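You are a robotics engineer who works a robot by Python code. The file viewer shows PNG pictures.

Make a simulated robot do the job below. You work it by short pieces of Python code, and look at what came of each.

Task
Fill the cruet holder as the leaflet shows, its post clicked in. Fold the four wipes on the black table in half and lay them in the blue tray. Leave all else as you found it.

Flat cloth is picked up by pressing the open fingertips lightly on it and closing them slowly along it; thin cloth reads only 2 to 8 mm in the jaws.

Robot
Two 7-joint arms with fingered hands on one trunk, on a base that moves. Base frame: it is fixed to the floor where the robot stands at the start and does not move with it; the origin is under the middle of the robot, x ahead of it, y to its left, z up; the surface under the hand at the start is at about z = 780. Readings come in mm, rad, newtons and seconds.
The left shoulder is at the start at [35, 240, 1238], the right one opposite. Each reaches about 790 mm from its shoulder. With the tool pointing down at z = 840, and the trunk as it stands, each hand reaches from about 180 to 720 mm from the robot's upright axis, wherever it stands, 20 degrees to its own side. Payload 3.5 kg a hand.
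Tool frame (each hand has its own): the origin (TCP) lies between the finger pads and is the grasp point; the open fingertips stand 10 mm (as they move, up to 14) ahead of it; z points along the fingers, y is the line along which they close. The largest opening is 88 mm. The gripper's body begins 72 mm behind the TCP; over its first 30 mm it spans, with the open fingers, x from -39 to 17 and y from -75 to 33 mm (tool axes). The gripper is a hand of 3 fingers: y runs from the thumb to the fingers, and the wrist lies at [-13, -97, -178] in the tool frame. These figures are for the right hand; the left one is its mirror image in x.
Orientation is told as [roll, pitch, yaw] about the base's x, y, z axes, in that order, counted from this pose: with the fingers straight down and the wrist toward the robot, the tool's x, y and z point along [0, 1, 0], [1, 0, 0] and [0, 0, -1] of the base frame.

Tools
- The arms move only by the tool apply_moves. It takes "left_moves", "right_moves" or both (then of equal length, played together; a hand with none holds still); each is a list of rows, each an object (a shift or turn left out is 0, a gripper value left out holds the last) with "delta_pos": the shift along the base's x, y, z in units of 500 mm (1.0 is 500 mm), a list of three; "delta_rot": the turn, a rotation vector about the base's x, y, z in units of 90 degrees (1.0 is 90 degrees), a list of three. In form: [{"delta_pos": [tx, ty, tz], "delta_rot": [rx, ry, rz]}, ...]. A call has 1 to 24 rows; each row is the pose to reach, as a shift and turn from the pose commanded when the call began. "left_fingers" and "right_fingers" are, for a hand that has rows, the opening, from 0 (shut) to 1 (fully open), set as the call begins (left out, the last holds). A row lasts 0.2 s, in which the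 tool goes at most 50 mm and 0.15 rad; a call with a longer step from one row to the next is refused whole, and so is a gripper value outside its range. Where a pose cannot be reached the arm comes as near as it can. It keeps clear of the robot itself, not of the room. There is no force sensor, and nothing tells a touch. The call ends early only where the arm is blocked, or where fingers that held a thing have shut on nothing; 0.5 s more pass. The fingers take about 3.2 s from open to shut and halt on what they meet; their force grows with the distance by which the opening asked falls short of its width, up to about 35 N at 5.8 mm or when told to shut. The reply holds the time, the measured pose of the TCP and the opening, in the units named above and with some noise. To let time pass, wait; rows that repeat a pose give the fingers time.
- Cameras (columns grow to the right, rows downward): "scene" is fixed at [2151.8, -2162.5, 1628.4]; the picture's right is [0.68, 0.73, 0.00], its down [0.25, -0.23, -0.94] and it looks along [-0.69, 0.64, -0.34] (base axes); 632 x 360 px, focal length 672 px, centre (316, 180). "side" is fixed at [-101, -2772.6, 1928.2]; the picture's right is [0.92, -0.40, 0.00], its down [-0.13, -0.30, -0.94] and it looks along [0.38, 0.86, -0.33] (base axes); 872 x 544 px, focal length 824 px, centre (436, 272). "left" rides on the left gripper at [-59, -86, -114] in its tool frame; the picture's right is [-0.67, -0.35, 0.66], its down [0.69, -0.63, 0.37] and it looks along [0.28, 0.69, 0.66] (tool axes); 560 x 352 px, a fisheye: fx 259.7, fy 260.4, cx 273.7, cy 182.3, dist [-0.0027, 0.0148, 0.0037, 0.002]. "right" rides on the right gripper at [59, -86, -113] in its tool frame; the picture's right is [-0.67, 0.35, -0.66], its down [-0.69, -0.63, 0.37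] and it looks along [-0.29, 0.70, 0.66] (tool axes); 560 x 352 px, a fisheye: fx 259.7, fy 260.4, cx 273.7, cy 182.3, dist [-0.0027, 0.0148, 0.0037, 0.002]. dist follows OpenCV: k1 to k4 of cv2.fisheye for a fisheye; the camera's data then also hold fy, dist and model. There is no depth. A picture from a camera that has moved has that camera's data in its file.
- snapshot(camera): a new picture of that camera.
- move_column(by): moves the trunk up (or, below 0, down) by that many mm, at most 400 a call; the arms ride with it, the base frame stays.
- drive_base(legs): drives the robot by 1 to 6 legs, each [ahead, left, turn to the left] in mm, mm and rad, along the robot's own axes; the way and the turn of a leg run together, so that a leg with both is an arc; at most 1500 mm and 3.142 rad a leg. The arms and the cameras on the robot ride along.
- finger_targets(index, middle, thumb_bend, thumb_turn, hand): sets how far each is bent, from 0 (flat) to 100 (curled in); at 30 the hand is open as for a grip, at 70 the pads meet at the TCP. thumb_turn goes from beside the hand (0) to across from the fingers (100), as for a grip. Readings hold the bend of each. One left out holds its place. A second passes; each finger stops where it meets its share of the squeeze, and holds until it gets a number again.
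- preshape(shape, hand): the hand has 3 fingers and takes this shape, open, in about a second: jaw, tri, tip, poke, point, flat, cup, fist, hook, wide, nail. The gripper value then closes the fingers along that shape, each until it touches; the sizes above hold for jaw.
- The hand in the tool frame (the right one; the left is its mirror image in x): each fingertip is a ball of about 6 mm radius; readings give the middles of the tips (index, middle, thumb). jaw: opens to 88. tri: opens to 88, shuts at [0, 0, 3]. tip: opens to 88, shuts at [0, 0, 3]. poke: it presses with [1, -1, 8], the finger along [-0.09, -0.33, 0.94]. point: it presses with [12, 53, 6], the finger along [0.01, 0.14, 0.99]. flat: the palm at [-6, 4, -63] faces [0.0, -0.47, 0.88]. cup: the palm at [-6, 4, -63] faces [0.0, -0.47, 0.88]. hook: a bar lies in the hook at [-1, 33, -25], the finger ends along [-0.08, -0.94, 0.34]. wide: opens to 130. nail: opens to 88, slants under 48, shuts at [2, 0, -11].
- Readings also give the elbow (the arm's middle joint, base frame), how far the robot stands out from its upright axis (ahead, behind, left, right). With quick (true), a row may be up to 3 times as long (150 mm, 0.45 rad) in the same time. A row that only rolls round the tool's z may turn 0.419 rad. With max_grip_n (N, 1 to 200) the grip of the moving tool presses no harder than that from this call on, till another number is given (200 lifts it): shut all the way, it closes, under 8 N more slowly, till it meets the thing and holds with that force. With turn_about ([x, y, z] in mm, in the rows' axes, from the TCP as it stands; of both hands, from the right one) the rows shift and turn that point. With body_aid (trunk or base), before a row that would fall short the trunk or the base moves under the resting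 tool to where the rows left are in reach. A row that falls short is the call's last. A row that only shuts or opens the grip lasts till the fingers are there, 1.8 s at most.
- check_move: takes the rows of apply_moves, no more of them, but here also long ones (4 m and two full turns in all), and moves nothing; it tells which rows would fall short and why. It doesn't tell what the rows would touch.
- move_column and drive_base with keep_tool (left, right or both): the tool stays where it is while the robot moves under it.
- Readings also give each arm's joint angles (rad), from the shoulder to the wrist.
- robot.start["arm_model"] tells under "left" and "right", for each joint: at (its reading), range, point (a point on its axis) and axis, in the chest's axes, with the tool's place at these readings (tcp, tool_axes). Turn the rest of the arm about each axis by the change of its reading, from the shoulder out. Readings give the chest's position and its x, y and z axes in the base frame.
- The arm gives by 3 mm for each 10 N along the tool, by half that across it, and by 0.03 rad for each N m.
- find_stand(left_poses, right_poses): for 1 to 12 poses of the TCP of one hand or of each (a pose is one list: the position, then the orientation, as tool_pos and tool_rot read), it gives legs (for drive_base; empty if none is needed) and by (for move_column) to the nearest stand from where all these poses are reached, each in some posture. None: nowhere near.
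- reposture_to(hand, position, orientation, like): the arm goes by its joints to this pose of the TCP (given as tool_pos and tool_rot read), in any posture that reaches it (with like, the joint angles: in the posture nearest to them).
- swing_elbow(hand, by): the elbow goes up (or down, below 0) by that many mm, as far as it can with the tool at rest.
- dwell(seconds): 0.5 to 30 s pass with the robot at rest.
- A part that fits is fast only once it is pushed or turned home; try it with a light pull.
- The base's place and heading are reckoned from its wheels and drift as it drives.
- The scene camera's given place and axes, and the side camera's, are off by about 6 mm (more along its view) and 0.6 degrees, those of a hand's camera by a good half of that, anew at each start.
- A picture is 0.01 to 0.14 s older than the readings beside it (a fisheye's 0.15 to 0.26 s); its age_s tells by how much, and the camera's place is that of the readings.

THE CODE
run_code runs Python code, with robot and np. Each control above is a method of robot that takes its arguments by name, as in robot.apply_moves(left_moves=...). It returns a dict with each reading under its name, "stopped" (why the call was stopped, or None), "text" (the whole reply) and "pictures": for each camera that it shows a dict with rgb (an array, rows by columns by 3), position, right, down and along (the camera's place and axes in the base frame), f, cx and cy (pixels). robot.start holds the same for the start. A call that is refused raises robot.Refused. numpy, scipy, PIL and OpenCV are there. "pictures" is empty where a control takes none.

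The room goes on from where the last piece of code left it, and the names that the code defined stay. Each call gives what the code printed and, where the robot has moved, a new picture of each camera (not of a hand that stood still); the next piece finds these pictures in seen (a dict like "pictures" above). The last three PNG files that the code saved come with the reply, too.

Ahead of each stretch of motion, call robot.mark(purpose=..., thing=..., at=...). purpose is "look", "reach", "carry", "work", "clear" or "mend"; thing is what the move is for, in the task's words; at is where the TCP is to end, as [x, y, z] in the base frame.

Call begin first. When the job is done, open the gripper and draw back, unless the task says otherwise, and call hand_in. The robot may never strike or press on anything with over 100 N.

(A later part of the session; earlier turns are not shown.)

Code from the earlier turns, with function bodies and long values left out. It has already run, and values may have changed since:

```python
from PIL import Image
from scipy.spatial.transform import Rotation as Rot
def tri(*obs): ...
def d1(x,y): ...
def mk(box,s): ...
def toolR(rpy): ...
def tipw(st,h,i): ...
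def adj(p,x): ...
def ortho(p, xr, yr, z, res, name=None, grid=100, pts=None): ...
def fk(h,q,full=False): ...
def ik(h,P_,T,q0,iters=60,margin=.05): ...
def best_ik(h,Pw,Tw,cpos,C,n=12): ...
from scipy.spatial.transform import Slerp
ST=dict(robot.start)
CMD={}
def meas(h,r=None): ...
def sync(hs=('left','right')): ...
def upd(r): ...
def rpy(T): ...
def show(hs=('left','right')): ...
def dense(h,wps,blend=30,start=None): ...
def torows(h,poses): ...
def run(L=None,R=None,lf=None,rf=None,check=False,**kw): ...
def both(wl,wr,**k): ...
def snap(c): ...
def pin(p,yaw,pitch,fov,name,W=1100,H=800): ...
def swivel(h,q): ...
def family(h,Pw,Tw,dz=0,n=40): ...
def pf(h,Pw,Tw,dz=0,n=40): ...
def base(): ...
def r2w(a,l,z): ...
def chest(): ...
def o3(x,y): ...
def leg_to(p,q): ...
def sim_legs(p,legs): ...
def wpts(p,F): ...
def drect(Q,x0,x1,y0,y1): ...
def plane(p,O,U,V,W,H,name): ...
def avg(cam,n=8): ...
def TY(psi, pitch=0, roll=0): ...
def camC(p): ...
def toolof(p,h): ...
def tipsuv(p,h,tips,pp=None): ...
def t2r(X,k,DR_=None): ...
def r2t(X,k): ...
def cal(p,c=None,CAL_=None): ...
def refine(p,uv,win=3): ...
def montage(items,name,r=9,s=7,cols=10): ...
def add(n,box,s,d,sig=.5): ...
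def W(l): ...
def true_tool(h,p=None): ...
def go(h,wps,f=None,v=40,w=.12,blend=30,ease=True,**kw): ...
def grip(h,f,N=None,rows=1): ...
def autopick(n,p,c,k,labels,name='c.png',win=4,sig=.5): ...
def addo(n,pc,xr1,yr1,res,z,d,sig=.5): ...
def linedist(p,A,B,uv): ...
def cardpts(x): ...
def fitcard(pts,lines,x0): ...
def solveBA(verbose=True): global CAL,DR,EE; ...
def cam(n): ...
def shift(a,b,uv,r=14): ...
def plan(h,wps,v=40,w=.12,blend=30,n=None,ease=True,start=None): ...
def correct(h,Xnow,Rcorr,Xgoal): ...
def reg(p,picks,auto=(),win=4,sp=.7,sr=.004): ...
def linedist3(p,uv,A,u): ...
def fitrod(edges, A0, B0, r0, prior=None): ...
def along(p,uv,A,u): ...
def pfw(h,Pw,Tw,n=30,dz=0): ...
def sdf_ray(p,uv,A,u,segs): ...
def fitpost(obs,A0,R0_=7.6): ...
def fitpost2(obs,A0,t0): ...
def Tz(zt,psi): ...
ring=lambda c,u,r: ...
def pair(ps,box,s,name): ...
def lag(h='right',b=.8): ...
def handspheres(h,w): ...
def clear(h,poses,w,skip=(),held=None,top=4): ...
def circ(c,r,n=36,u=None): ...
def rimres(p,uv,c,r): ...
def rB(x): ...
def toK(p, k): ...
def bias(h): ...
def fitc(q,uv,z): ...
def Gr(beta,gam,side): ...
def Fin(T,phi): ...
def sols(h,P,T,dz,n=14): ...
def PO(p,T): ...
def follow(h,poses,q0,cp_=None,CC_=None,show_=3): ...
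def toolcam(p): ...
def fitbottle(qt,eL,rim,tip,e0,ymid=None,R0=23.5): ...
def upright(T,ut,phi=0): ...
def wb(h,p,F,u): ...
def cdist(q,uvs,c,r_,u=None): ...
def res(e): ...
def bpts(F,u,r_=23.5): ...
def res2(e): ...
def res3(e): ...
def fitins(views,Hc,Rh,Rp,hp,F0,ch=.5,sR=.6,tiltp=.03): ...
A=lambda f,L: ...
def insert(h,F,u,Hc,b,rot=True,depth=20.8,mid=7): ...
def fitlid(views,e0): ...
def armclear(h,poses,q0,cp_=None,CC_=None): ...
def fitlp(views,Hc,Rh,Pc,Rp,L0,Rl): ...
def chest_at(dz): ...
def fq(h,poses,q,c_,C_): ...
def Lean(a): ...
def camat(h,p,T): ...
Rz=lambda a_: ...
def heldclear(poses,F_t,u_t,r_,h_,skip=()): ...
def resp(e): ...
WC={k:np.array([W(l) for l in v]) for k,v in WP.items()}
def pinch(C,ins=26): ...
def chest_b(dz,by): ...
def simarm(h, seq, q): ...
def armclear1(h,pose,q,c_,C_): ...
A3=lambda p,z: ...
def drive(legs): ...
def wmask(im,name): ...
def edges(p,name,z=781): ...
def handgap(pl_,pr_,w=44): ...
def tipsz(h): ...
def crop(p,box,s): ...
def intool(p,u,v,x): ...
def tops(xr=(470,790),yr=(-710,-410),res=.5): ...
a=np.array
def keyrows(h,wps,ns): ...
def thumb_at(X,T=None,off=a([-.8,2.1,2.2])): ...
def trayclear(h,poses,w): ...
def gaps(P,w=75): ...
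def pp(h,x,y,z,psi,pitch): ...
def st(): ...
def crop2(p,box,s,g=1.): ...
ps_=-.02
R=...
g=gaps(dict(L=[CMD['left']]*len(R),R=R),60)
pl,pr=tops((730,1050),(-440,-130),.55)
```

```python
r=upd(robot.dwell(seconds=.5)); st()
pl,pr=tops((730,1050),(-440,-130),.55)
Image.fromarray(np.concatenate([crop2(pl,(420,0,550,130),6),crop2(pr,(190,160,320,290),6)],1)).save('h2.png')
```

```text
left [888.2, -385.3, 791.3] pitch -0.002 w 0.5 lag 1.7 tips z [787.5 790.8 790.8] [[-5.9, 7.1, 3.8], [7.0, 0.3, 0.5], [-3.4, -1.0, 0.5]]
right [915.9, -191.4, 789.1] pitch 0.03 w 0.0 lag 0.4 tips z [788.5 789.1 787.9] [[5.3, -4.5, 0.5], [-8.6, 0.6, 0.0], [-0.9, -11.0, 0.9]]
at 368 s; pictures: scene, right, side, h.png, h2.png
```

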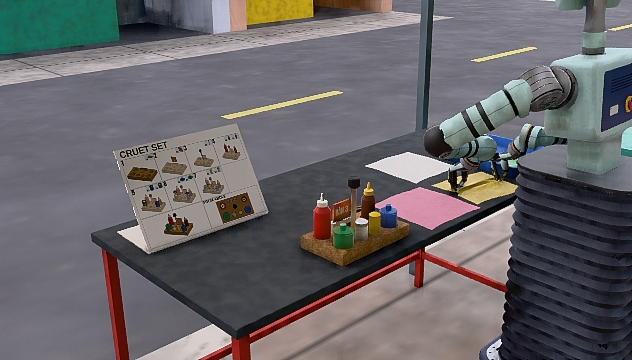

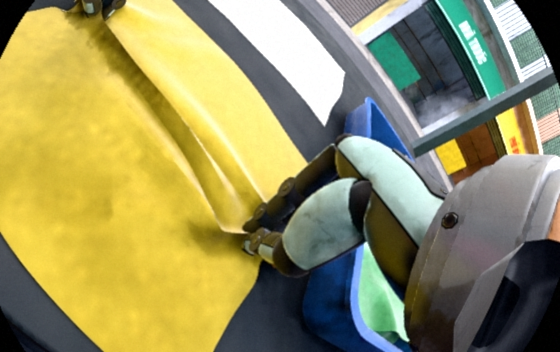

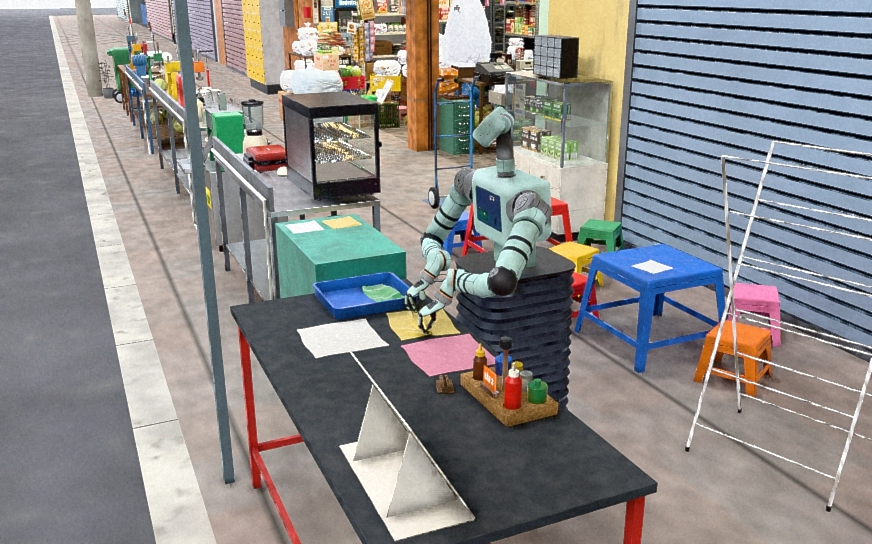

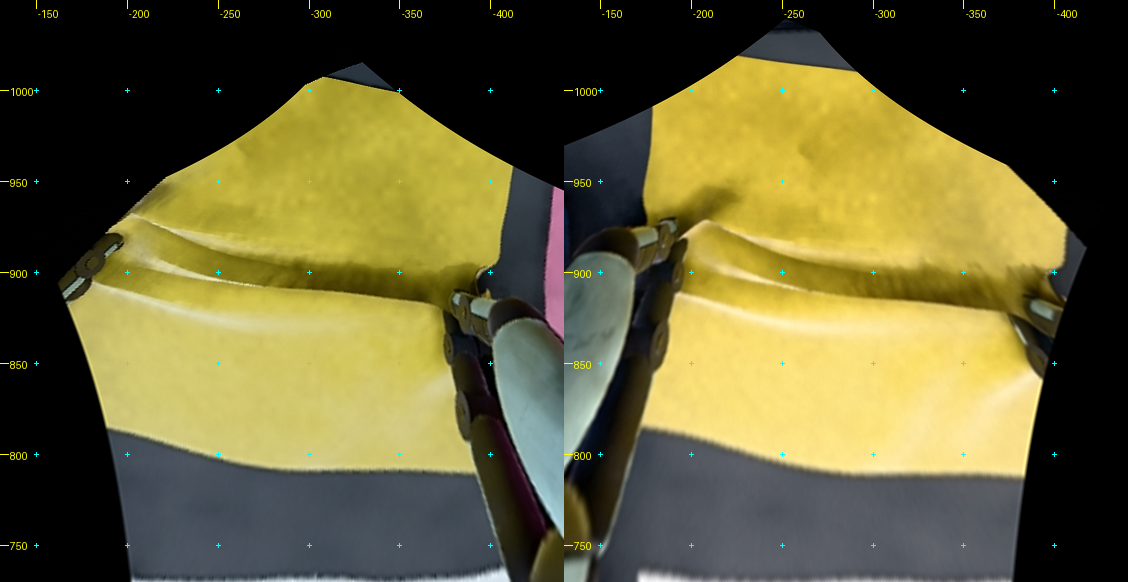

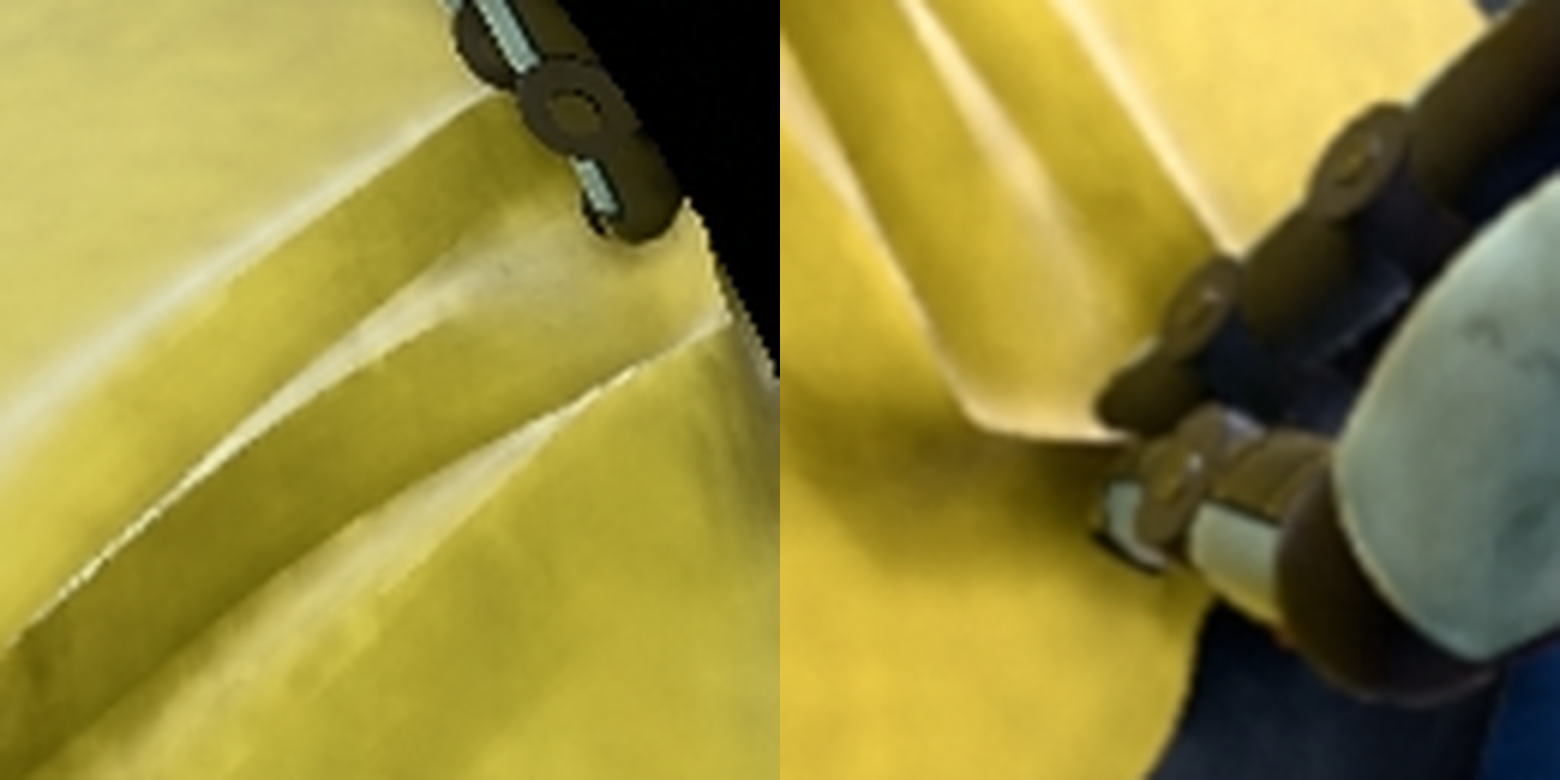

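```python
robot.mark(purpose='work',thing='yellow wipe',at=[890,-385,835])
P=dict(L=keyrows('left',[(a([890,-385,835.]),TY(-.07,0))],[5]),R=keyrows('right',[(a([902,-189,835.]),TY(.02,0))],[5])); print(gaps(P,10))
r=run(**P); st()
```

```text
[26, 27, 27, 27, 28]
left [888.6, -385.3, 836.6] pitch 0.002 w 0.5 lag 1.6 tips z [832.8 836.1 836.1] [[-5.9, 7.1, 3.8], [7.0, 0.3, 0.5], [-3.4, -1.0, 0.5]]
right [902.4, -189.9, 834.4] pitch 0.003 w 0.0 lag -0.2 tips z [833.9 834.4 833.5] [[5.3, -4.5, 0.5], [-8.6, 0.6, 0.0], [-0.9, -11.0, 0.9]]
at 369 s; pictures: scene, right, left, side
```

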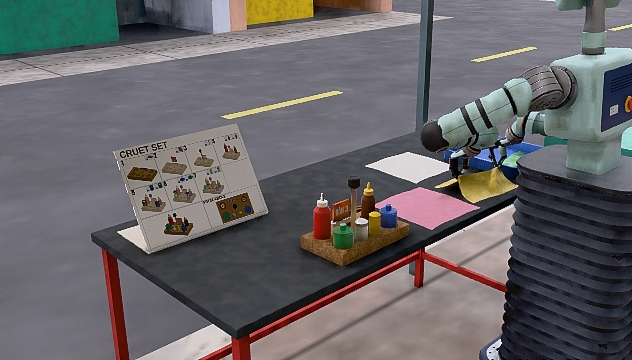

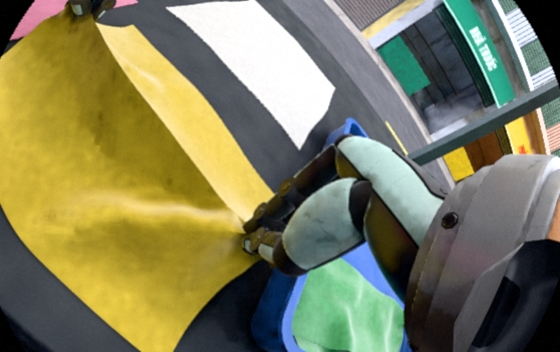

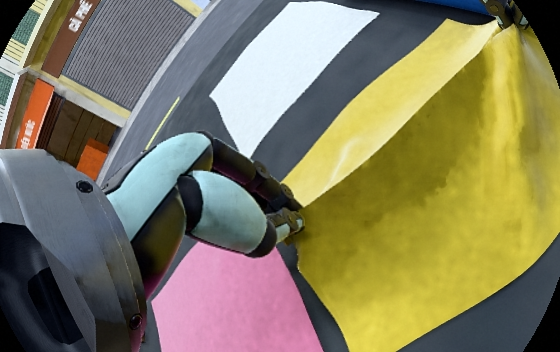

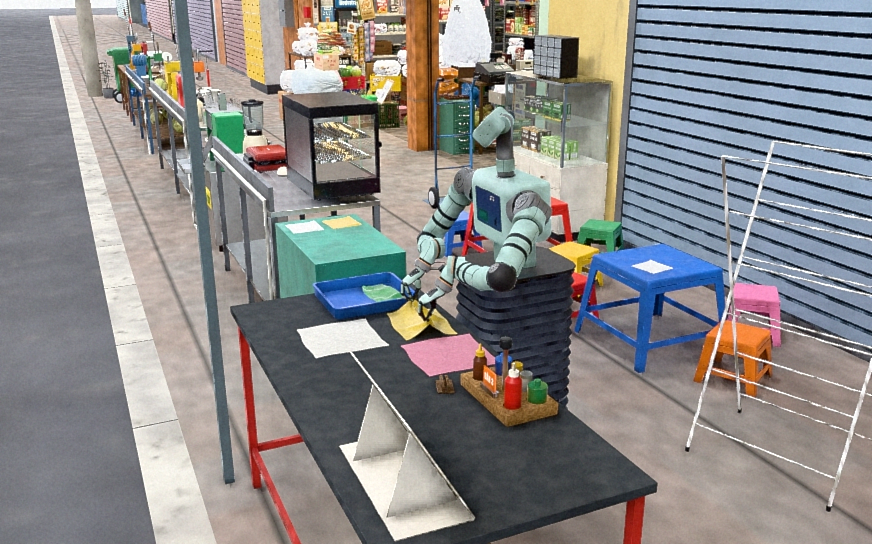

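```python
OL=a([1.4,.3,-1.6]); OR=a([-.4,.9,.6])
robot.mark(purpose='carry',thing='yellow wipe',at=[680,-92,965])
wl=[pp('left',885,-385,925,-.07,.02),pp('left',850,-365,965,-.09,.06),pp('left',800,-290,968,-.12,.1)]
wr=[pp('right',891,-189,925,.02,.02),pp('right',850,-169,965,.04,.06),pp('right',798,-94,968,.06,.1)]
P=both(wl,wr,v=28,blend=30); print(gaps(P,10))
r=run(check=True,**P)
if 'every row is in reach' in r['text']:
    r=run(**P); st()
    pl=avg('left',3); pr=avg('right',3); ps=avg('side',4); pc=avg('scene',4); cs,cc=cal(ps),cal(pc); cl,cr=cal(pl),cal(pr)
    Image.fromarray(np.concatenate([crop2(pl,(240,0,560,352),3,.8),crop2(pr,(0,0,320,352),3,.8)],1)).save('h.png')
    Image.fromarray(np.concatenate([crop2(ps,(330,220,450,340),6),crop2(pc,(420,80,540,200),6)],1)).save('h2.png')
```

```text
[28, 27, 27, 28, 29, 31, 33, 35, 37, 38, 38]
every row is in reach
left fingertips at the last pose, as now bent (base frame): [[794.0, -284.0, 964.0], [799.0, -297.0, 966.0], [802.0, -287.0, 967.0]]
right fingertips at the last pose, as now bent (base frame): [[803.0, -99.0, 966.0], [797.0, -85.0, 968.0], [809.0, -92.0, 966.0]]
left [800.1, -290.2, 966.8] pitch 0.103 w 0.5 lag -1.2 tips z [963.7 966.3 966.2] [[-5.9, 7.1, 3.8], [7.0, 0.3, 0.5], [-3.4, -1.0, 0.5]]
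right [797.7, -94.2, 967.9] pitch 0.1 w 0.0 lag -0.1 tips z [967.  968.  965.9] [[5.3, -4.5, 0.5], [-8.6, 0.6, 0.0], [-0.9, -11.0, 0.9]]
at 373 s; pictures: scene, right, left, side, h.png, h2.png
```

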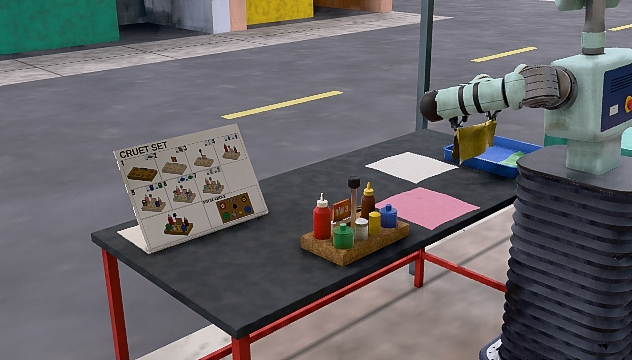

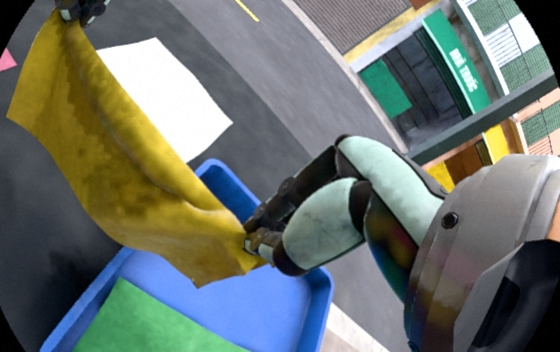

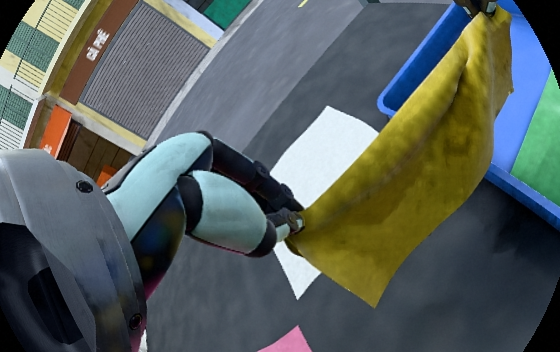

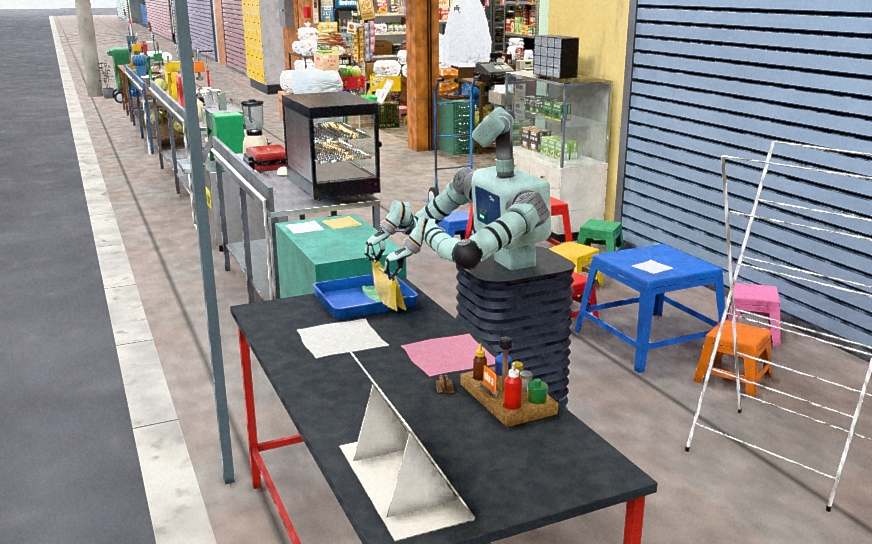

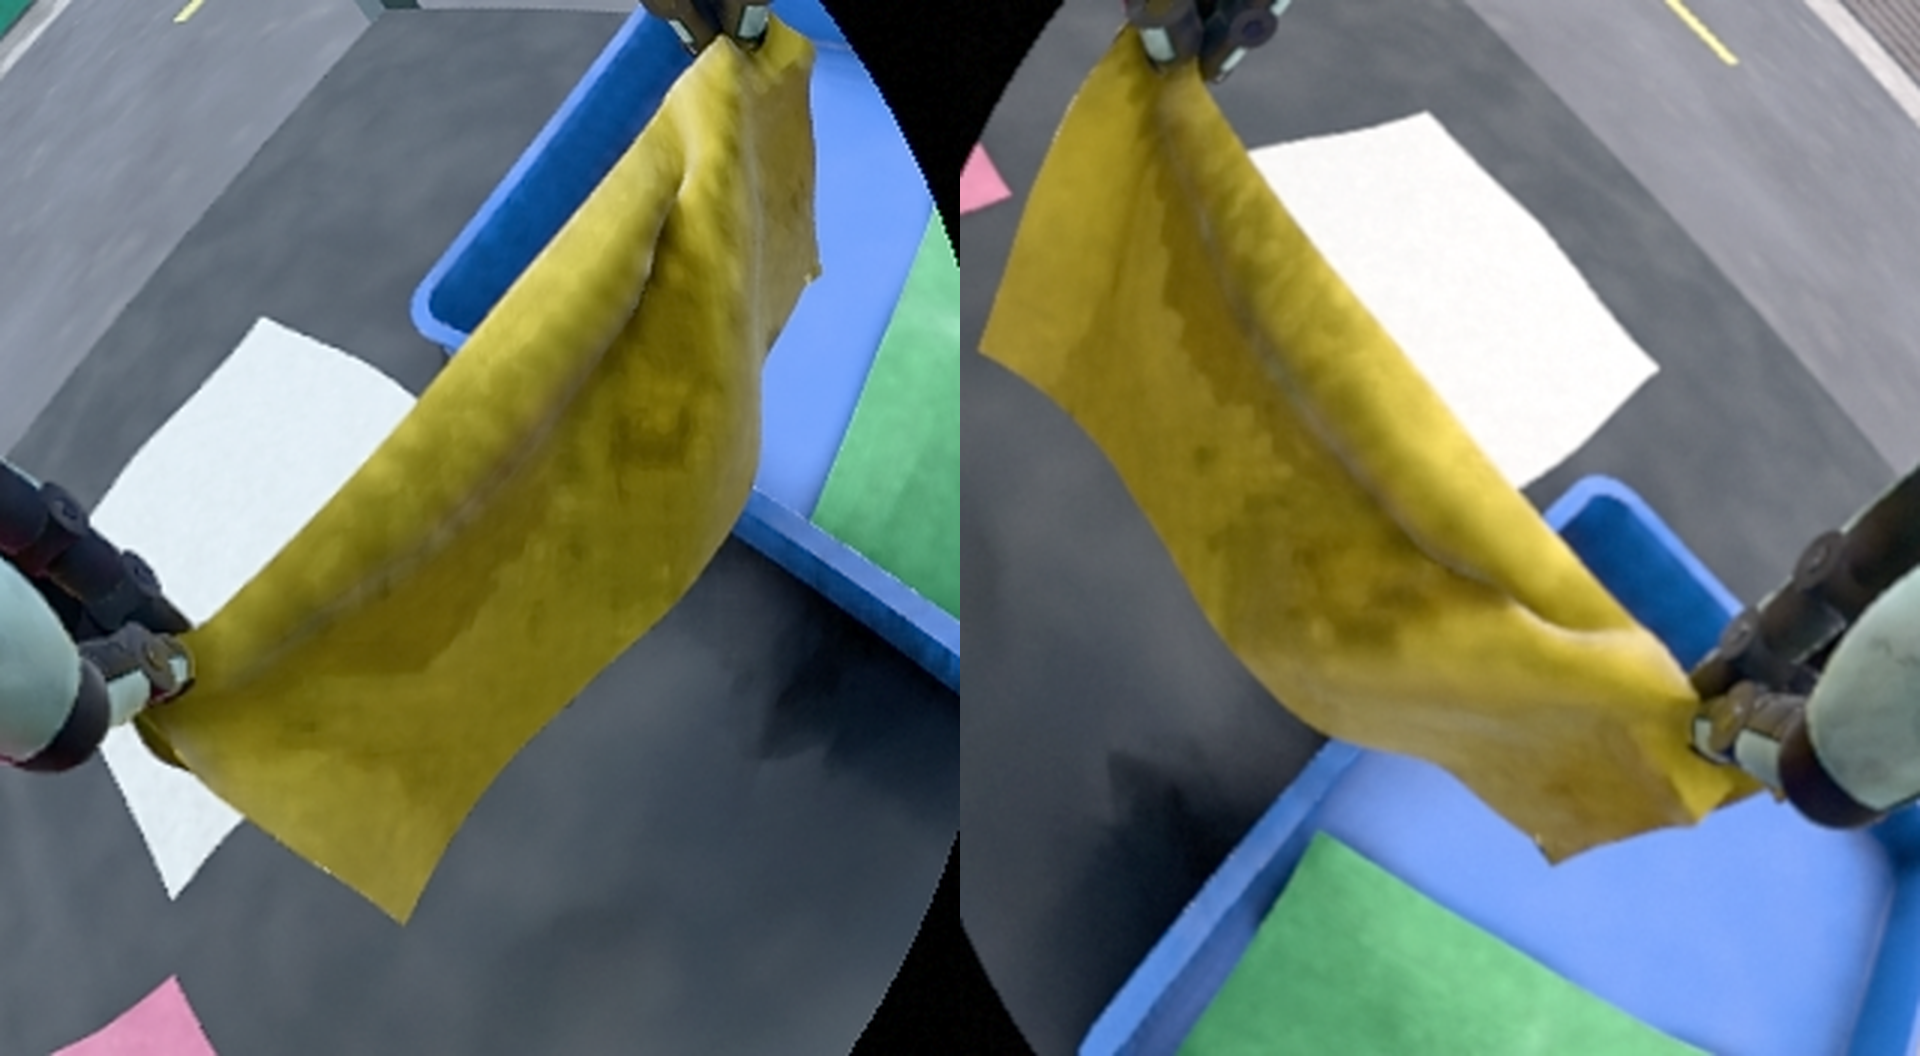

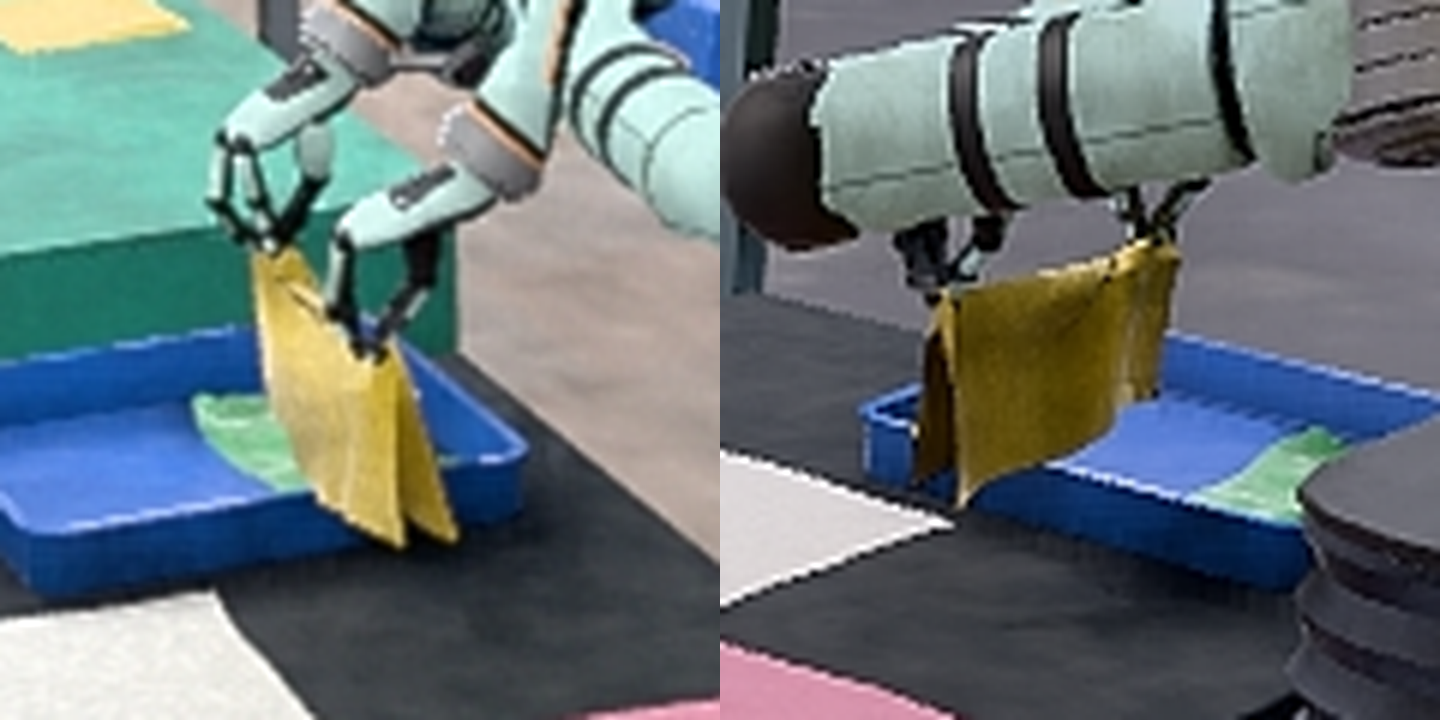

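```python
for n,a_,b_ in(('nearL',(374.5,306.8),(5.5,116.2)),('nearR',(512.8,90.2),(197.8,287.8))):
    X,e=tri((cl,*a_),(cr,*b_)); print(n,X.round(1),np.round(e,1))
print('farL',tri((cs,396.7,310.8),(cc,452,160))); print('nearL',tri((cs,405.7,310),(cc,459.5,164.5)))
print('pinchL',tri((cs,391.2,278.8),(cc,456,128.3)))
# lay-down path, toward the robot
K=[(652,646,925,.12),(652,646,902,.13),(668,662,886,.16),(700,694,860,.22),(735,729,828,.28),(764,758,801,.32)]
wl=[pp('left',xl,-97,z,-.10,p) for xl,xr,z,p in K]; wr=[pp('right',xr,100,z,.04,p) for xl,xr,z,p in K]
P1=both([pp('left',700,-150,970,-.12,.12),pp('left',652,-97,960,-.1,.12),wl[0]],[pp('right',696,46,970,.05,.12),pp('right',646,100,960,.04,.12),wr[0]],v=26,blend=40)
cp,CC=chest()
PL=P1['L']+plan('left',wl[1:],n=10,start=wl[0]); PR=P1['R']+plan('right',wr[1:],n=10,start=wr[0])
follow('left',PL,a(ST['left_joint angles']),show_=4); follow('right',PR,a(ST['right_joint angles']),show_=4); print(gaps(dict(L=PL,R=PR),10)); trayclear('left',PL,10); trayclear('right',PR,10)
r=run(check=True,L=PL,R=PR)
```

```text
nearL [ 839.1 -307.3  855.5] [0. 0.]
nearR [804.5 -67.1 854.6] [0.4 0.4]
farL (array([ 836.92, -301.11,  854.39]), [2.724641405907707, 2.7246414059077098])
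nearL (array([ 870.55, -301.53,  849.  ]), [0.004759462181436353, 0.004759462181683415])
pinchL (array([ 828.26, -277.62,  964.39]), [1.629431560999698, 1.6294315609998804])
0 [ 1.25  0.56 -1.23  1.95  1.13 -1.87  2.06] 0.0 0.0 dq 0.07 sw 81 [ 935. -586. 1128.]
4 [ 1.36  0.29 -1.22  1.52  1.06 -1.71  1.9 ] 0.0 0.0 dq 0.12 sw 80 [ 921. -500. 1135.]
8 [ 1.51 -0.05 -1.22  0.84  1.   -1.38  1.62] 0.2 0.0 dq 0.22 sw 82 [ 939. -389. 1155.]
10 [ 1.63 -0.35 -1.27  0.11  1.07 -0.98  1.28] 32.8 0.044 dq 0.37 sw -92 [ 987. -307. 1165.]
11 [ 1.61 -0.35 -1.37  0.08  1.15 -0.93  1.26] 42.9 0.047 dq 0.1 sw -87 [ 987. -308. 1159.]
12 [ 1.61 -0.35 -1.45  0.08  1.22 -0.92  1.25] 42.6 0.042 dq 0.07 sw -83 [ 988. -309. 1156.]
13 [ 1.58 -0.35 -1.55  0.08  1.26 -0.91  1.3 ] 50.3 0.066 dq 0.1 sw -78 [ 988. -312. 1147.]
14 [ 1.54 -0.35 -1.62  0.08  1.24 -0.87  1.33] 60.1 0.065 dq 0.07 sw -75 [ 990. -315. 1135.]
15 [ 1.51 -0.35 -1.71  0.08  1.43 -0.75  1.17] 46.3 0.092 dq 0.19 sw -71 [ 991. -318. 1127.]
16 [ 1.47 -0.35 -1.73  0.08  1.39 -0.7   1.18] 58.9 0.113 dq 0.05 sw -71 [ 992. -321. 1118.]
17 [ 1.43 -0.35 -1.75  0.08  1.33 -0.64  1.2 ] 71.6 0.134 dq 0.06 sw -71 [ 995. -324. 1107.]
18 [ 1.38 -0.35 -1.77  0.08  1.25 -0.58  1.24] 83.5 0.152 dq 0.08 sw -72 [ 998. -328. 1095.]
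19 [ 1.32 -0.35 -1.79  0.08  1.13 -0.52  1.31] 94.8 0.168 dq 0.12 sw -73 [1003. -332. 1083.]
20 [ 1.26 -0.35 -1.8   0.08  0.96 -0.45  1.42] 105.0 0.18 dq 0.17 sw -74 [1008. -336. 1069.]
21 [ 1.23 -0.35 -1.8   0.08  0.84 -0.42  1.5 ] 109.8 0.185 dq 0.12 sw -76 [1012. -338. 1062.]
22 [ 1.22 -0.35 -1.8   0.08  0.82 -0.42  1.51] 110.7 0.186 dq 0.02 sw -76 [1013. -338. 1061.]
0 [ 0.51  0.73 -0.4   2.21  1.05 -1.91  1.38] 0.0 0.0 dq 0.07 sw 50 [1058.  147. 1010.]
4 [ 0.5   0.85 -0.26  1.97  1.09 -1.61  1.05] 0.0 0.0 dq 0.08 sw 52 [1065.  176. 1035.]
8 [ 0.58  0.88 -0.21  1.62  1.14 -1.38  0.71] 0.0 0.0 dq 0.1 sw 52 [1049.  179. 1053.]
12 [ 0.6   0.83 -0.22  1.42  1.1  -1.22  0.53] 0.0 0.0 dq 0.01 sw 50 [1042.  168. 1046.]
16 [ 0.36  0.8  -0.19  1.54  0.92 -0.99  0.5 ] 0.0 0.0 dq 0.08 sw 51 [1098.  174. 1009.]
20 [ 0.09  0.73 -0.14  1.67  0.69 -0.72  0.45] 0.0 0.0 dq 0.07 sw 52 [1175.  169.  978.]
22 [ 0.05  0.71 -0.14  1.67  0.66 -0.67  0.44] 0.0 0.0 dq 0.01 sw 52 [1186.  167.  975.]
[38, 38, 39, 38, 39, 38, 38, 38, 37, 35, 35, 35, 35, 35, 36, 36, 37, 37, 37, 38, 38, 38, 38]
left tray wall (24, 22, [-0.0, -30.0, -42.0, 13.0])
right tray wall (31, 21, [-9.0, 22.0, -15.0, 8.0])
left hand would fall short: row 11, 12, 13, 14, 15, 16 (row 11: the arm would meet the robot's body; short by 23.0 mm and 0.0 rad; another posture of the arm reaches the last pose; with body_aid the robot looks for a place from which the rows are in reach)
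left fingertips at the last pose, as now bent (base frame): [[757.0, -91.0, 799.0], [763.0, -104.0, 800.0], [766.0, -94.0, 800.0]]
right fingertips at the last pose, as now bent (base frame): [[763.0, 95.0, 798.0], [757.0, 109.0, 801.0], [768.0, 102.0, 796.0]]
at 373 s; pictures: scene, side
```

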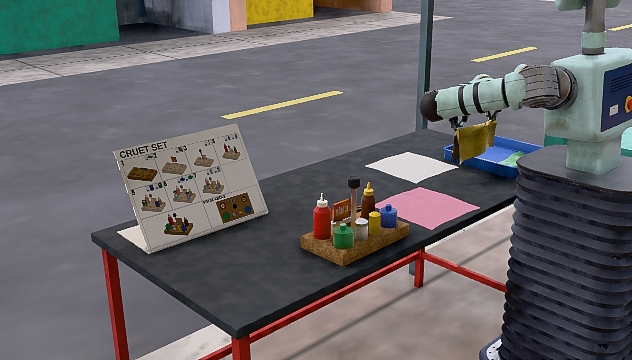

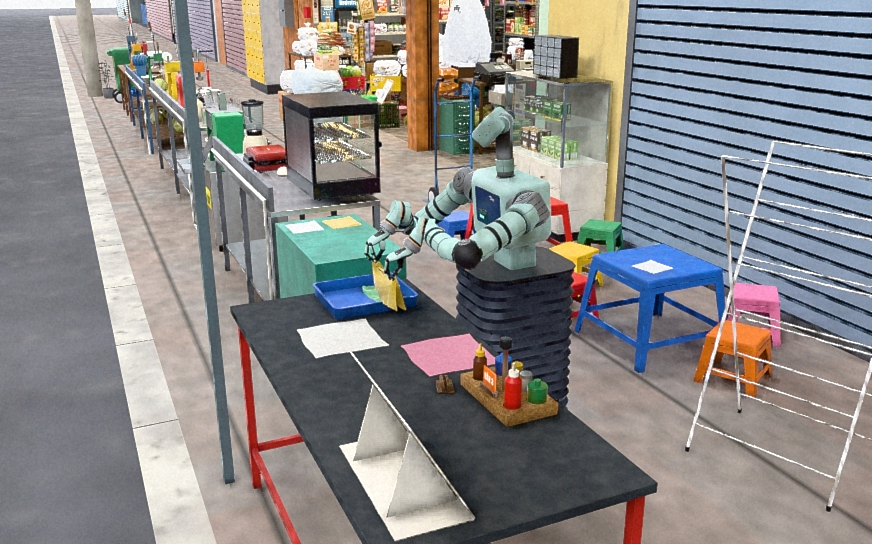

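```python
def laypath(x1,dxr,yl,yr,z0=783,pe=.3,yawl=-.22,yawr=.06):
    K=[(113,150,.1),(113,122,.1),(111,110,.11),(80,104,.14),(60,89,.17),(38,65,.21),(18,39,.26),(0,16,pe)]
    wl=[pp('left',x1+d,yl,z0+h,yawl,p*pe/.3) for d,h,p in K]; wr=[pp('right',x1+dxr+d,yr,z0+h,yawr,p*pe/.3) for d,h,p in K]
    return wl,wr
wl,wr=laypath(676,-10,-99,97)
P1=both([pp('left',790,-130,968,-.2,.1),wl[0]],[pp('right',782,66,968,.06,.1),wr[0]],v=24,blend=40)
def keyrows2(start,wps,ns):
    out=[];p0,R0=start
    for (p1,R1),n in zip(wps,ns):
        S=Slerp([0,1],Rot.from_matrix([R0,R1]))
        for t in np.arange(1,n+1)/n: out.append((p0+t*(p1-p0),S(t).as_matrix()))
        p0,R0=p1,R1
    return out
ns=[2,1,2,2,2,2,3]
PL=P1['L']+keyrows2(wl[0],wl[1:],ns); PR=P1['R']+keyrows2(wr[0],wr[1:],ns); print(len(PL))
follow('left',PL,a(ST['left_joint angles']),show_=4); follow('right',PR,a(ST['right_joint angles']),show_=4); print(gaps(dict(L=PL,R=PR),10)); trayclear('left',PL,25); trayclear('right',PR,25)
r=run(check=True,L=PL,R=PR)
```

```text
25
0 [ 1.25  0.56 -1.23  1.98  1.13 -1.89  2.09] 0.0 0.0 dq 0.05 sw 81 [ 936. -586. 1127.]
4 [ 1.34  0.29 -1.25  1.72  1.12 -1.87  2.05] 0.0 0.0 dq 0.07 sw 80 [ 924. -503. 1127.]
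8 [ 1.39  0.04 -1.29  1.38  1.02 -1.7   1.95] 0.0 0.0 dq 0.08 sw 80 [ 935. -426. 1123.]
12 [ 1.35 -0.01 -1.35  1.28  0.93 -1.59  1.92] 0.0 0.0 dq 0.04 sw 80 [ 945. -414. 1108.]
16 [ 1.35 -0.06 -1.41  1.05  0.81 -1.35  1.82] 0.0 0.0 dq 0.06 sw 84 [ 951. -401. 1105.]
20 [ 1.32 -0.21 -1.5   0.65  0.64 -1.01  1.74] 0.1 0.0 dq 0.13 sw 88 [ 975. -364. 1092.]
22 [ 1.3  -0.35 -1.57  0.32  0.58 -0.77  1.68] 2.8 0.003 dq 0.13 sw 91 [1003. -331. 1084.]
23 [ 1.29 -0.35 -1.57  0.31  0.53 -0.74  1.7 ] 8.6 0.01 dq 0.05 sw 91 [1004. -332. 1080.]
24 [ 1.27 -0.35 -1.57  0.29  0.48 -0.72  1.72] 14.7 0.016 dq 0.05 sw 90 [1006. -333. 1076.]
0 [ 0.49  0.74 -0.4   2.24  1.06 -1.92  1.4 ] 0.0 0.0 dq 0.06 sw 50 [1063.  150. 1009.]
4 [ 0.33  0.92 -0.19  2.17  1.14 -1.65  1.12] 0.0 0.0 dq 0.07 sw 55 [1109.  201. 1034.]
8 [ 0.18  0.98 -0.03  2.01  1.17 -1.39  0.8 ] 0.0 0.0 dq 0.08 sw 57 [1149.  219. 1041.]
12 [ 0.14  0.92 -0.05  1.94  1.08 -1.29  0.7 ] 0.0 0.0 dq 0.03 sw 56 [1160.  210. 1024.]
16 [ 0.23  0.83 -0.1   1.76  0.98 -1.14  0.57] 0.0 0.0 dq 0.05 sw 52 [1134.  188. 1007.]
20 [ 0.31  0.73 -0.16  1.51  0.86 -0.88  0.39] 0.0 0.0 dq 0.08 sw 48 [1112.  161.  990.]
24 [ 0.37  0.66 -0.21  1.29  0.81 -0.65  0.23] 0.0 0.0 dq 0.05 sw 47 [1092.  141.  984.]
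[39, 40, 42, 43, 44, 46, 47, 49, 50, 51, 51, 51, 51, 51, 52, 52, 52, 53, 53, 54, 55, 55, 56, 56, 56]
left tray wall (13, 24, [9.0, 28.0, -15.0, 8.0])
right tray wall (9, 24, [-9.0, 28.0, -15.0, 8.0])
left hand would fall short: row 22, 23, 24 (row 22: the arm would meet the robot's body; short by 10.0 mm and 0.017 rad; the last pose is in reach with the trunk moved by -200.0 mm; with body_aid the robot looks for a place from which the rows are in reach)
left fingertips at the last pose, as now bent (base frame): [[670.0, -92.0, 797.0], [674.0, -106.0, 798.0], [678.0, -97.0, 798.0]]
right fingertips at the last pose, as now bent (base frame): [[671.0, 92.0, 796.0], [665.0, 106.0, 799.0], [676.0, 99.0, 795.0]]
at 373 s; pictures: scene, side
```

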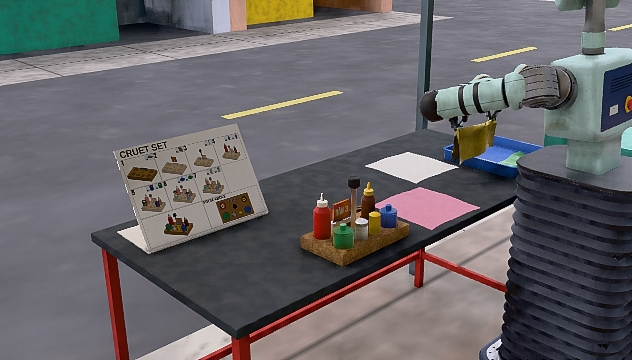

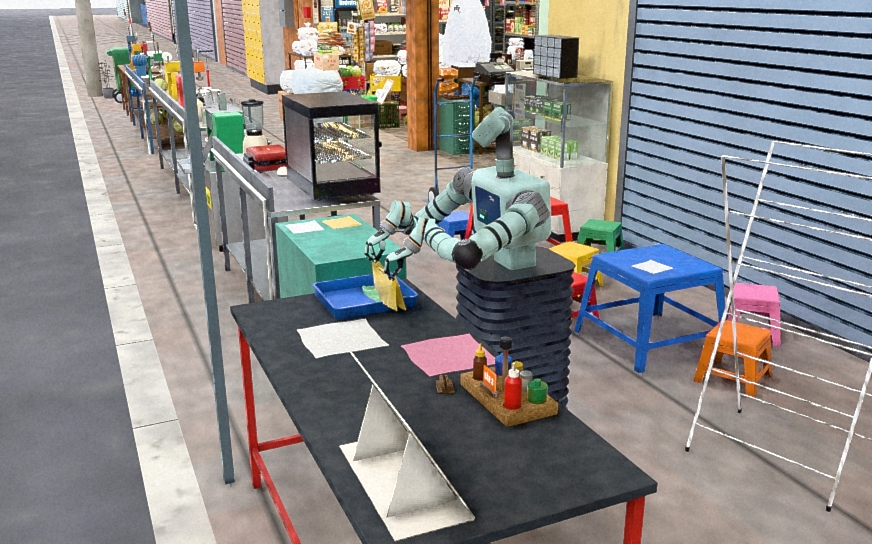

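```python
import io,contextlib
for yawl,pe in((-.35,.35),(-.45,.35),(-.45,.42),(-.55,.35)):
    wl,wr=laypath(676,-10,-99,97,pe=pe,yawl=yawl)
    wl=[(p,T) for p,T in wl]
    P1=both([pp('left',790,-130,968,-.2,.1),wl[0]],[pp('right',782,66,968,.06,.1),wr[0]],v=24,blend=40)
    PL=P1['L']+keyrows2(wl[0],wl[1:],ns); PR=P1['R']+keyrows2(wr[0],wr[1:],ns)
    with contextlib.redirect_stdout(io.StringIO()):
        q=follow('left',PL,a(ST['left_joint angles'])); r=run(check=True,L=PL,R=PR)
    print(yawl,pe,q,r['text'].split('\n')[0][:140]); trayclear('left',PL,25)
```

```text
-0.35 0.35 [ 1.22 -0.35 -1.58  0.25  0.15 -0.55  1.83] left hand would fall short: row 24 (row 24: the arm is stretched; short by 11.0 mm and 0.035 rad; the last pose is in reach with the trunk m
left tray wall (12, 24, [-0.0, -33.0, -42.0, 13.0])
-0.45 0.35 [ 1.22 -0.35 -1.58  0.2   0.09 -0.4   1.76] left hand would fall short: row 24 (row 24: the arm would meet the robot's body; short by 4.0 mm and 0.017 rad; the last pose is in reach wi
left tray wall (8, 24, [-0.0, -33.0, -42.0, 13.0])
-0.45 0.42 [ 1.14 -0.35 -1.62  0.21 -0.47 -0.5   2.34] every row is in reach
left tray wall (3, 24, [-0.0, -29.0, -61.0, 15.0])
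-0.55 0.35 [ 1.2  -0.3  -1.47  0.26 -0.01 -0.3   1.64] every row is in reach
left tray wall (4, 25, [-0.0, -33.0, -42.0, 13.0])
at 373 s; pictures: scene, side
```

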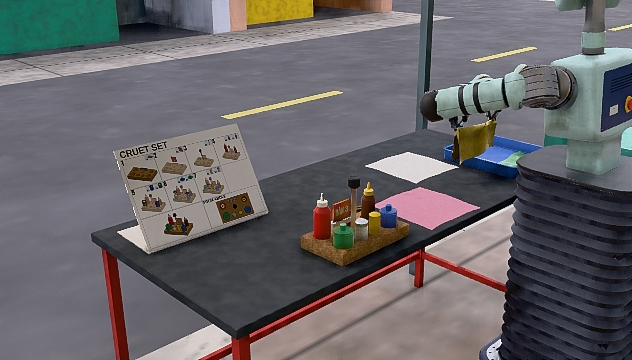

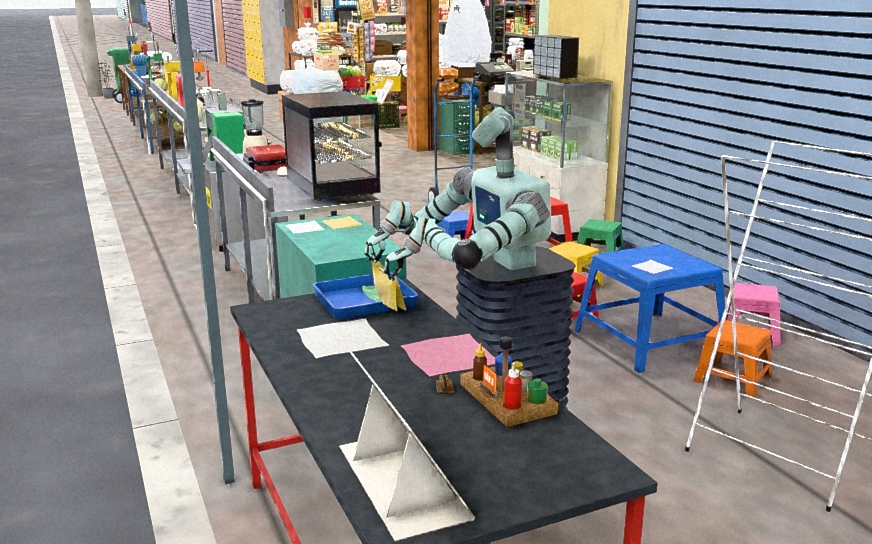

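```python
cp,CC=chest(); c0,C0=chest_at(-40); c1,C1=chest_at(-110); cp2=cp+(c1-c0); CC2=C1@C0.T@CC; print(c1-c0,cp2)
wl,wr=laypath(676,-10,-99,97,pe=.3,yawl=-.18)
P1=both([pp('left',790,-130,968,-.16,.1),wl[0]],[pp('right',782,66,968,.06,.1),wr[0]],v=24,blend=40)
PL=P1['L']+keyrows2(wl[0],wl[1:],ns); PR=P1['R']+keyrows2(wr[0],wr[1:],ns)
ql=follow('left',[CMD['left']]*3+PL,a(ST['left_joint angles']),cp2,CC2,show_=6); qr=follow('right',[CMD['right']]*3+PR,a(ST['right_joint angles']),cp2,CC2,show_=6)
print('white',pinch(WC['white'],25),'pink',pinch(WC['pink'],25))
A1=plan('left',[pp('left',700,-120,880,-.15,.15),pp('left',620,-390,860,-.07,.02),pp('left',609,-393,790,-.07,.01)],n=12,start=PL[-1])
A2=plan('right',[pp('right',700,80,880,.05,.15),pp('right',620,-190,860,.02,.02),pp('right',606,-193,790,.02,.01)],n=12,start=PR[-1])
follow('left',A1,ql,cp2,CC2,show_=6); follow('right',A2,qr,cp2,CC2,show_=6)
B1=plan('left',[pp('left',700,-120,880,-.15,.15),pp('left',880,-640,880,-.07,.02),pp('left',897,-660,790,-.07,.01)],n=18,start=PL[-1])
B2=plan('right',[pp('right',700,80,880,.05,.15),pp('right',880,-440,880,.02,.02),pp('right',894,-460,790,.02,.01)],n=18,start=PR[-1])
follow('left',B1,ql,cp2,CC2,show_=6); follow('right',B2,qr,cp2,CC2,show_=6); armclear('left',B1,ql,cp2,CC2)
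```

```text
[-23.3   -0.88 -73.11] [1240.   -264.18 1133.99]
0 [ 1.42  0.64 -1.09  2.14  1.44 -2.14  2.23] 0.0 0.0 dq 0.31 sw 84 [ 905. -596. 1088.]
6 [ 1.51  0.4  -1.14  1.91  1.42 -2.15  2.25] 0.0 0.0 dq 0.07 sw 84 [ 890. -518. 1091.]
12 [ 1.56  0.06 -1.2   1.49  1.22 -1.96  2.1 ] 0.2 0.001 dq 0.03 sw 84 [ 905. -416. 1079.]
18 [ 1.51  0.04 -1.28  1.34  1.03 -1.73  1.99] 0.0 0.0 dq 0.07 sw 85 [ 910. -414. 1061.]
24 [ 1.47 -0.05 -1.43  1.    0.74 -1.33  1.89] 0.0 0.0 dq 0.07 sw 90 [ 925. -394. 1039.]
27 [ 1.45 -0.11 -1.48  0.83  0.65 -1.18  1.88] 0.0 0.0 dq 0.06 sw 92 [ 935. -379. 1031.]
0 [ 0.72  0.75 -0.31  2.37  1.47 -2.36  1.73] 0.0 0.0 dq 0.41 sw 49 [998. 139. 959.]
6 [ 0.53  0.82 -0.01  2.33  1.46 -2.17  1.37] 0.0 0.0 dq 0.09 sw 43 [1048.  174.  951.]
12 [ 0.31  0.75  0.32  2.14  1.4  -1.93  0.83] 0.0 0.0 dq 0.05 sw 33 [1107.  177.  922.]
18 [ 0.31  0.62  0.28  2.    1.17 -1.73  0.59] 0.0 0.0 dq 0.05 sw 28 [1105.  144.  895.]
24 [ 0.36  0.49  0.23  1.72  0.91 -1.29  0.26] 0.0 0.0 dq 0.09 sw 23 [1092.  109.  877.]
27 [ 0.38  0.46  0.22  1.61  0.86 -1.13  0.15] 0.0 0.0 dq 0.05 sw 22 [1087.  100.  874.]
white (array([ 608.67, -393.78,  780.49]), array([ 606.17, -193.27,  780.63])) pink (array([ 896.45, -659.7 ,  780.9 ]), array([ 893.89, -459.95,  780.69]))
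0 [ 1.47 -0.05 -1.42  0.96  0.74 -1.29  1.86] 0.1 0.0 dq 0.13 sw 90 [ 924. -395. 1041.]
6 [ 1.4   0.55 -1.25  1.43  1.07 -1.39  1.62] 0.0 0.0 dq 0.09 sw 87 [ 902. -570. 1068.]
11 [ 1.28  0.59 -1.26  1.19  1.02 -1.08  1.33] 0.0 0.0 dq 0.01 sw 87 [ 917. -593. 1038.]
0 [ 0.39  0.48  0.22  1.69  0.89 -1.28  0.26] 0.0 0.0 dq 0.16 sw 22 [1084.  104.  878.]
6 [ 0.76  0.25 -0.11  1.63  0.71 -1.79  0.86] 0.0 0.0 dq 0.09 sw 19 [986.   6. 903.]
11 [ 0.92  0.14 -0.29  1.16  0.5  -1.44  0.89] 0.1 0.0 dq 0.02 sw 25 [956. -44. 929.]
0 [ 1.48 -0.04 -1.42  0.97  0.75 -1.3   1.86] 0.1 0.0 dq 0.14 sw 90 [ 923. -396. 1042.]
6 [ 1.29  0.73 -1.26  2.04  1.08 -1.77  2.03] 0.0 0.0 dq 0.14 sw 87 [ 925. -629. 1059.]
12 [ 0.94  1.68 -1.17  2.43  0.89 -1.04  1.65] 0.0 0.0 dq 0.2 sw 106 [1122. -798. 1169.]
17 [ 0.66  1.75 -1.29  2.23  0.35 -0.62  1.73] 0.0 0.0 dq 0.02 sw 121 [1156. -804. 1168.]
0 [ 0.39  0.48  0.22  1.7   0.89 -1.3   0.27] 0.0 0.0 dq 0.17 sw 22 [1084.  105.  878.]
6 [ 0.47  0.19 -0.18  2.18  0.76 -2.13  1.06] 0.0 0.0 dq 0.1 sw 16 [1066.    6.  854.]
12 [ 0.57 -0.34 -0.7   1.85  0.34 -2.33  1.5 ] 0.0 0.0 dq 0.11 sw 9 [1084. -162.  878.]
17 [ 0.77 -0.3  -1.03  1.42  0.47 -2.12  1.93] 0.1 0.0 dq 0.01 sw 31 [1045. -167.  899.]
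left arm [('bpot', (107, 17, 15)), ('blid', (107, 17, 15)), ('browncap', (121, 17, 15)), ('brown', (131, 17, 15))] elbow [1156. -804. 1168.] [ 0.66  1.75 -1.29  2.23  0.35 -0.62  1.73]
at 373 s; pictures: none, as the robot has not moved
```

```python
c1,C1=chest_at(-85); cp2=cp+(c1-c0); CC2=C1@C0.T@CC; print(c1-c0,cp2)
wl,wr=laypath(676,-10,-99,97,pe=.28,yawl=-.22,yawr=.0)
P1=both([pp('left',790,-130,968,-.2,.1),wl[0]],[pp('right',782,66,968,.02,.1),wr[0]],v=24,blend=40)
PL=P1['L']+keyrows2(wl[0],wl[1:],ns); PR=P1['R']+keyrows2(wr[0],wr[1:],ns)
def colsim(h,q,n=8):
    for t in np.linspace(0,1,n):
        c_=cp+t*(cp2-cp); C_=Slerp([0,1],Rot.from_matrix([CC,CC2]))(t).as_matrix(); q,ep,er=ik(h,C_.T@(CMD[h][0]-c_),C_.T@CMD[h][1],q)
    return q
ql=follow('left',PL,colsim('left',a(ST['left_joint angles'])),cp2,CC2,show_=6); qr=follow('right',PR,colsim('right',a(ST['right_joint angles'])),cp2,CC2,show_=6); print(gaps(dict(L=PL,R=PR),10))
```

```text
[-14.21  -0.57 -46.56] [1249.09 -263.87 1160.54]
0 [ 1.37  0.59 -1.16  2.06  1.32 -2.04  2.18] 0.0 0.0 dq 0.04 sw 83 [ 913. -585. 1104.]
6 [ 1.5   0.2  -1.19  1.64  1.25 -1.96  2.09] 0.0 0.0 dq 0.08 sw 83 [ 904. -460. 1107.]
12 [ 1.46  0.04 -1.29  1.41  1.07 -1.75  1.99] 0.0 0.0 dq 0.03 sw 83 [ 920. -419. 1081.]
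18 [ 1.44 -0.02 -1.37  1.11  0.85 -1.4   1.83] 0.0 0.0 dq 0.07 sw 86 [ 928. -406. 1071.]
24 [ 1.4  -0.2  -1.5   0.62  0.64 -0.98  1.73] 0.1 0.0 dq 0.1 sw 91 [ 958. -361. 1050.]
0 [ 0.61  0.77 -0.32  2.33  1.29 -2.16  1.56] 0.0 0.0 dq 0.04 sw 50 [1029.  151.  978.]
6 [ 0.33  0.93  0.08  2.2   1.34 -1.83  1.09] 0.0 0.0 dq 0.08 sw 48 [1104.  205.  988.]
12 [ 0.19  0.82  0.15  2.07  1.18 -1.62  0.81] 0.0 0.0 dq 0.04 sw 44 [1141.  192.  956.]
18 [ 0.29  0.7   0.06  1.81  0.95 -1.34  0.58] 0.0 0.0 dq 0.07 sw 39 [1112.  159.  935.]
24 [ 0.37  0.6  -0.01  1.51  0.78 -0.98  0.37] 0.2 0.001 dq 0.04 sw 36 [1090.  130.  922.]
[39, 39, 40, 41, 42, 43, 44, 44, 45, 45, 45, 45, 45, 45, 45, 46, 46, 46, 47, 47, 48, 48, 48, 48, 48]
at 373 s; pictures: none, as the robot has not moved
```

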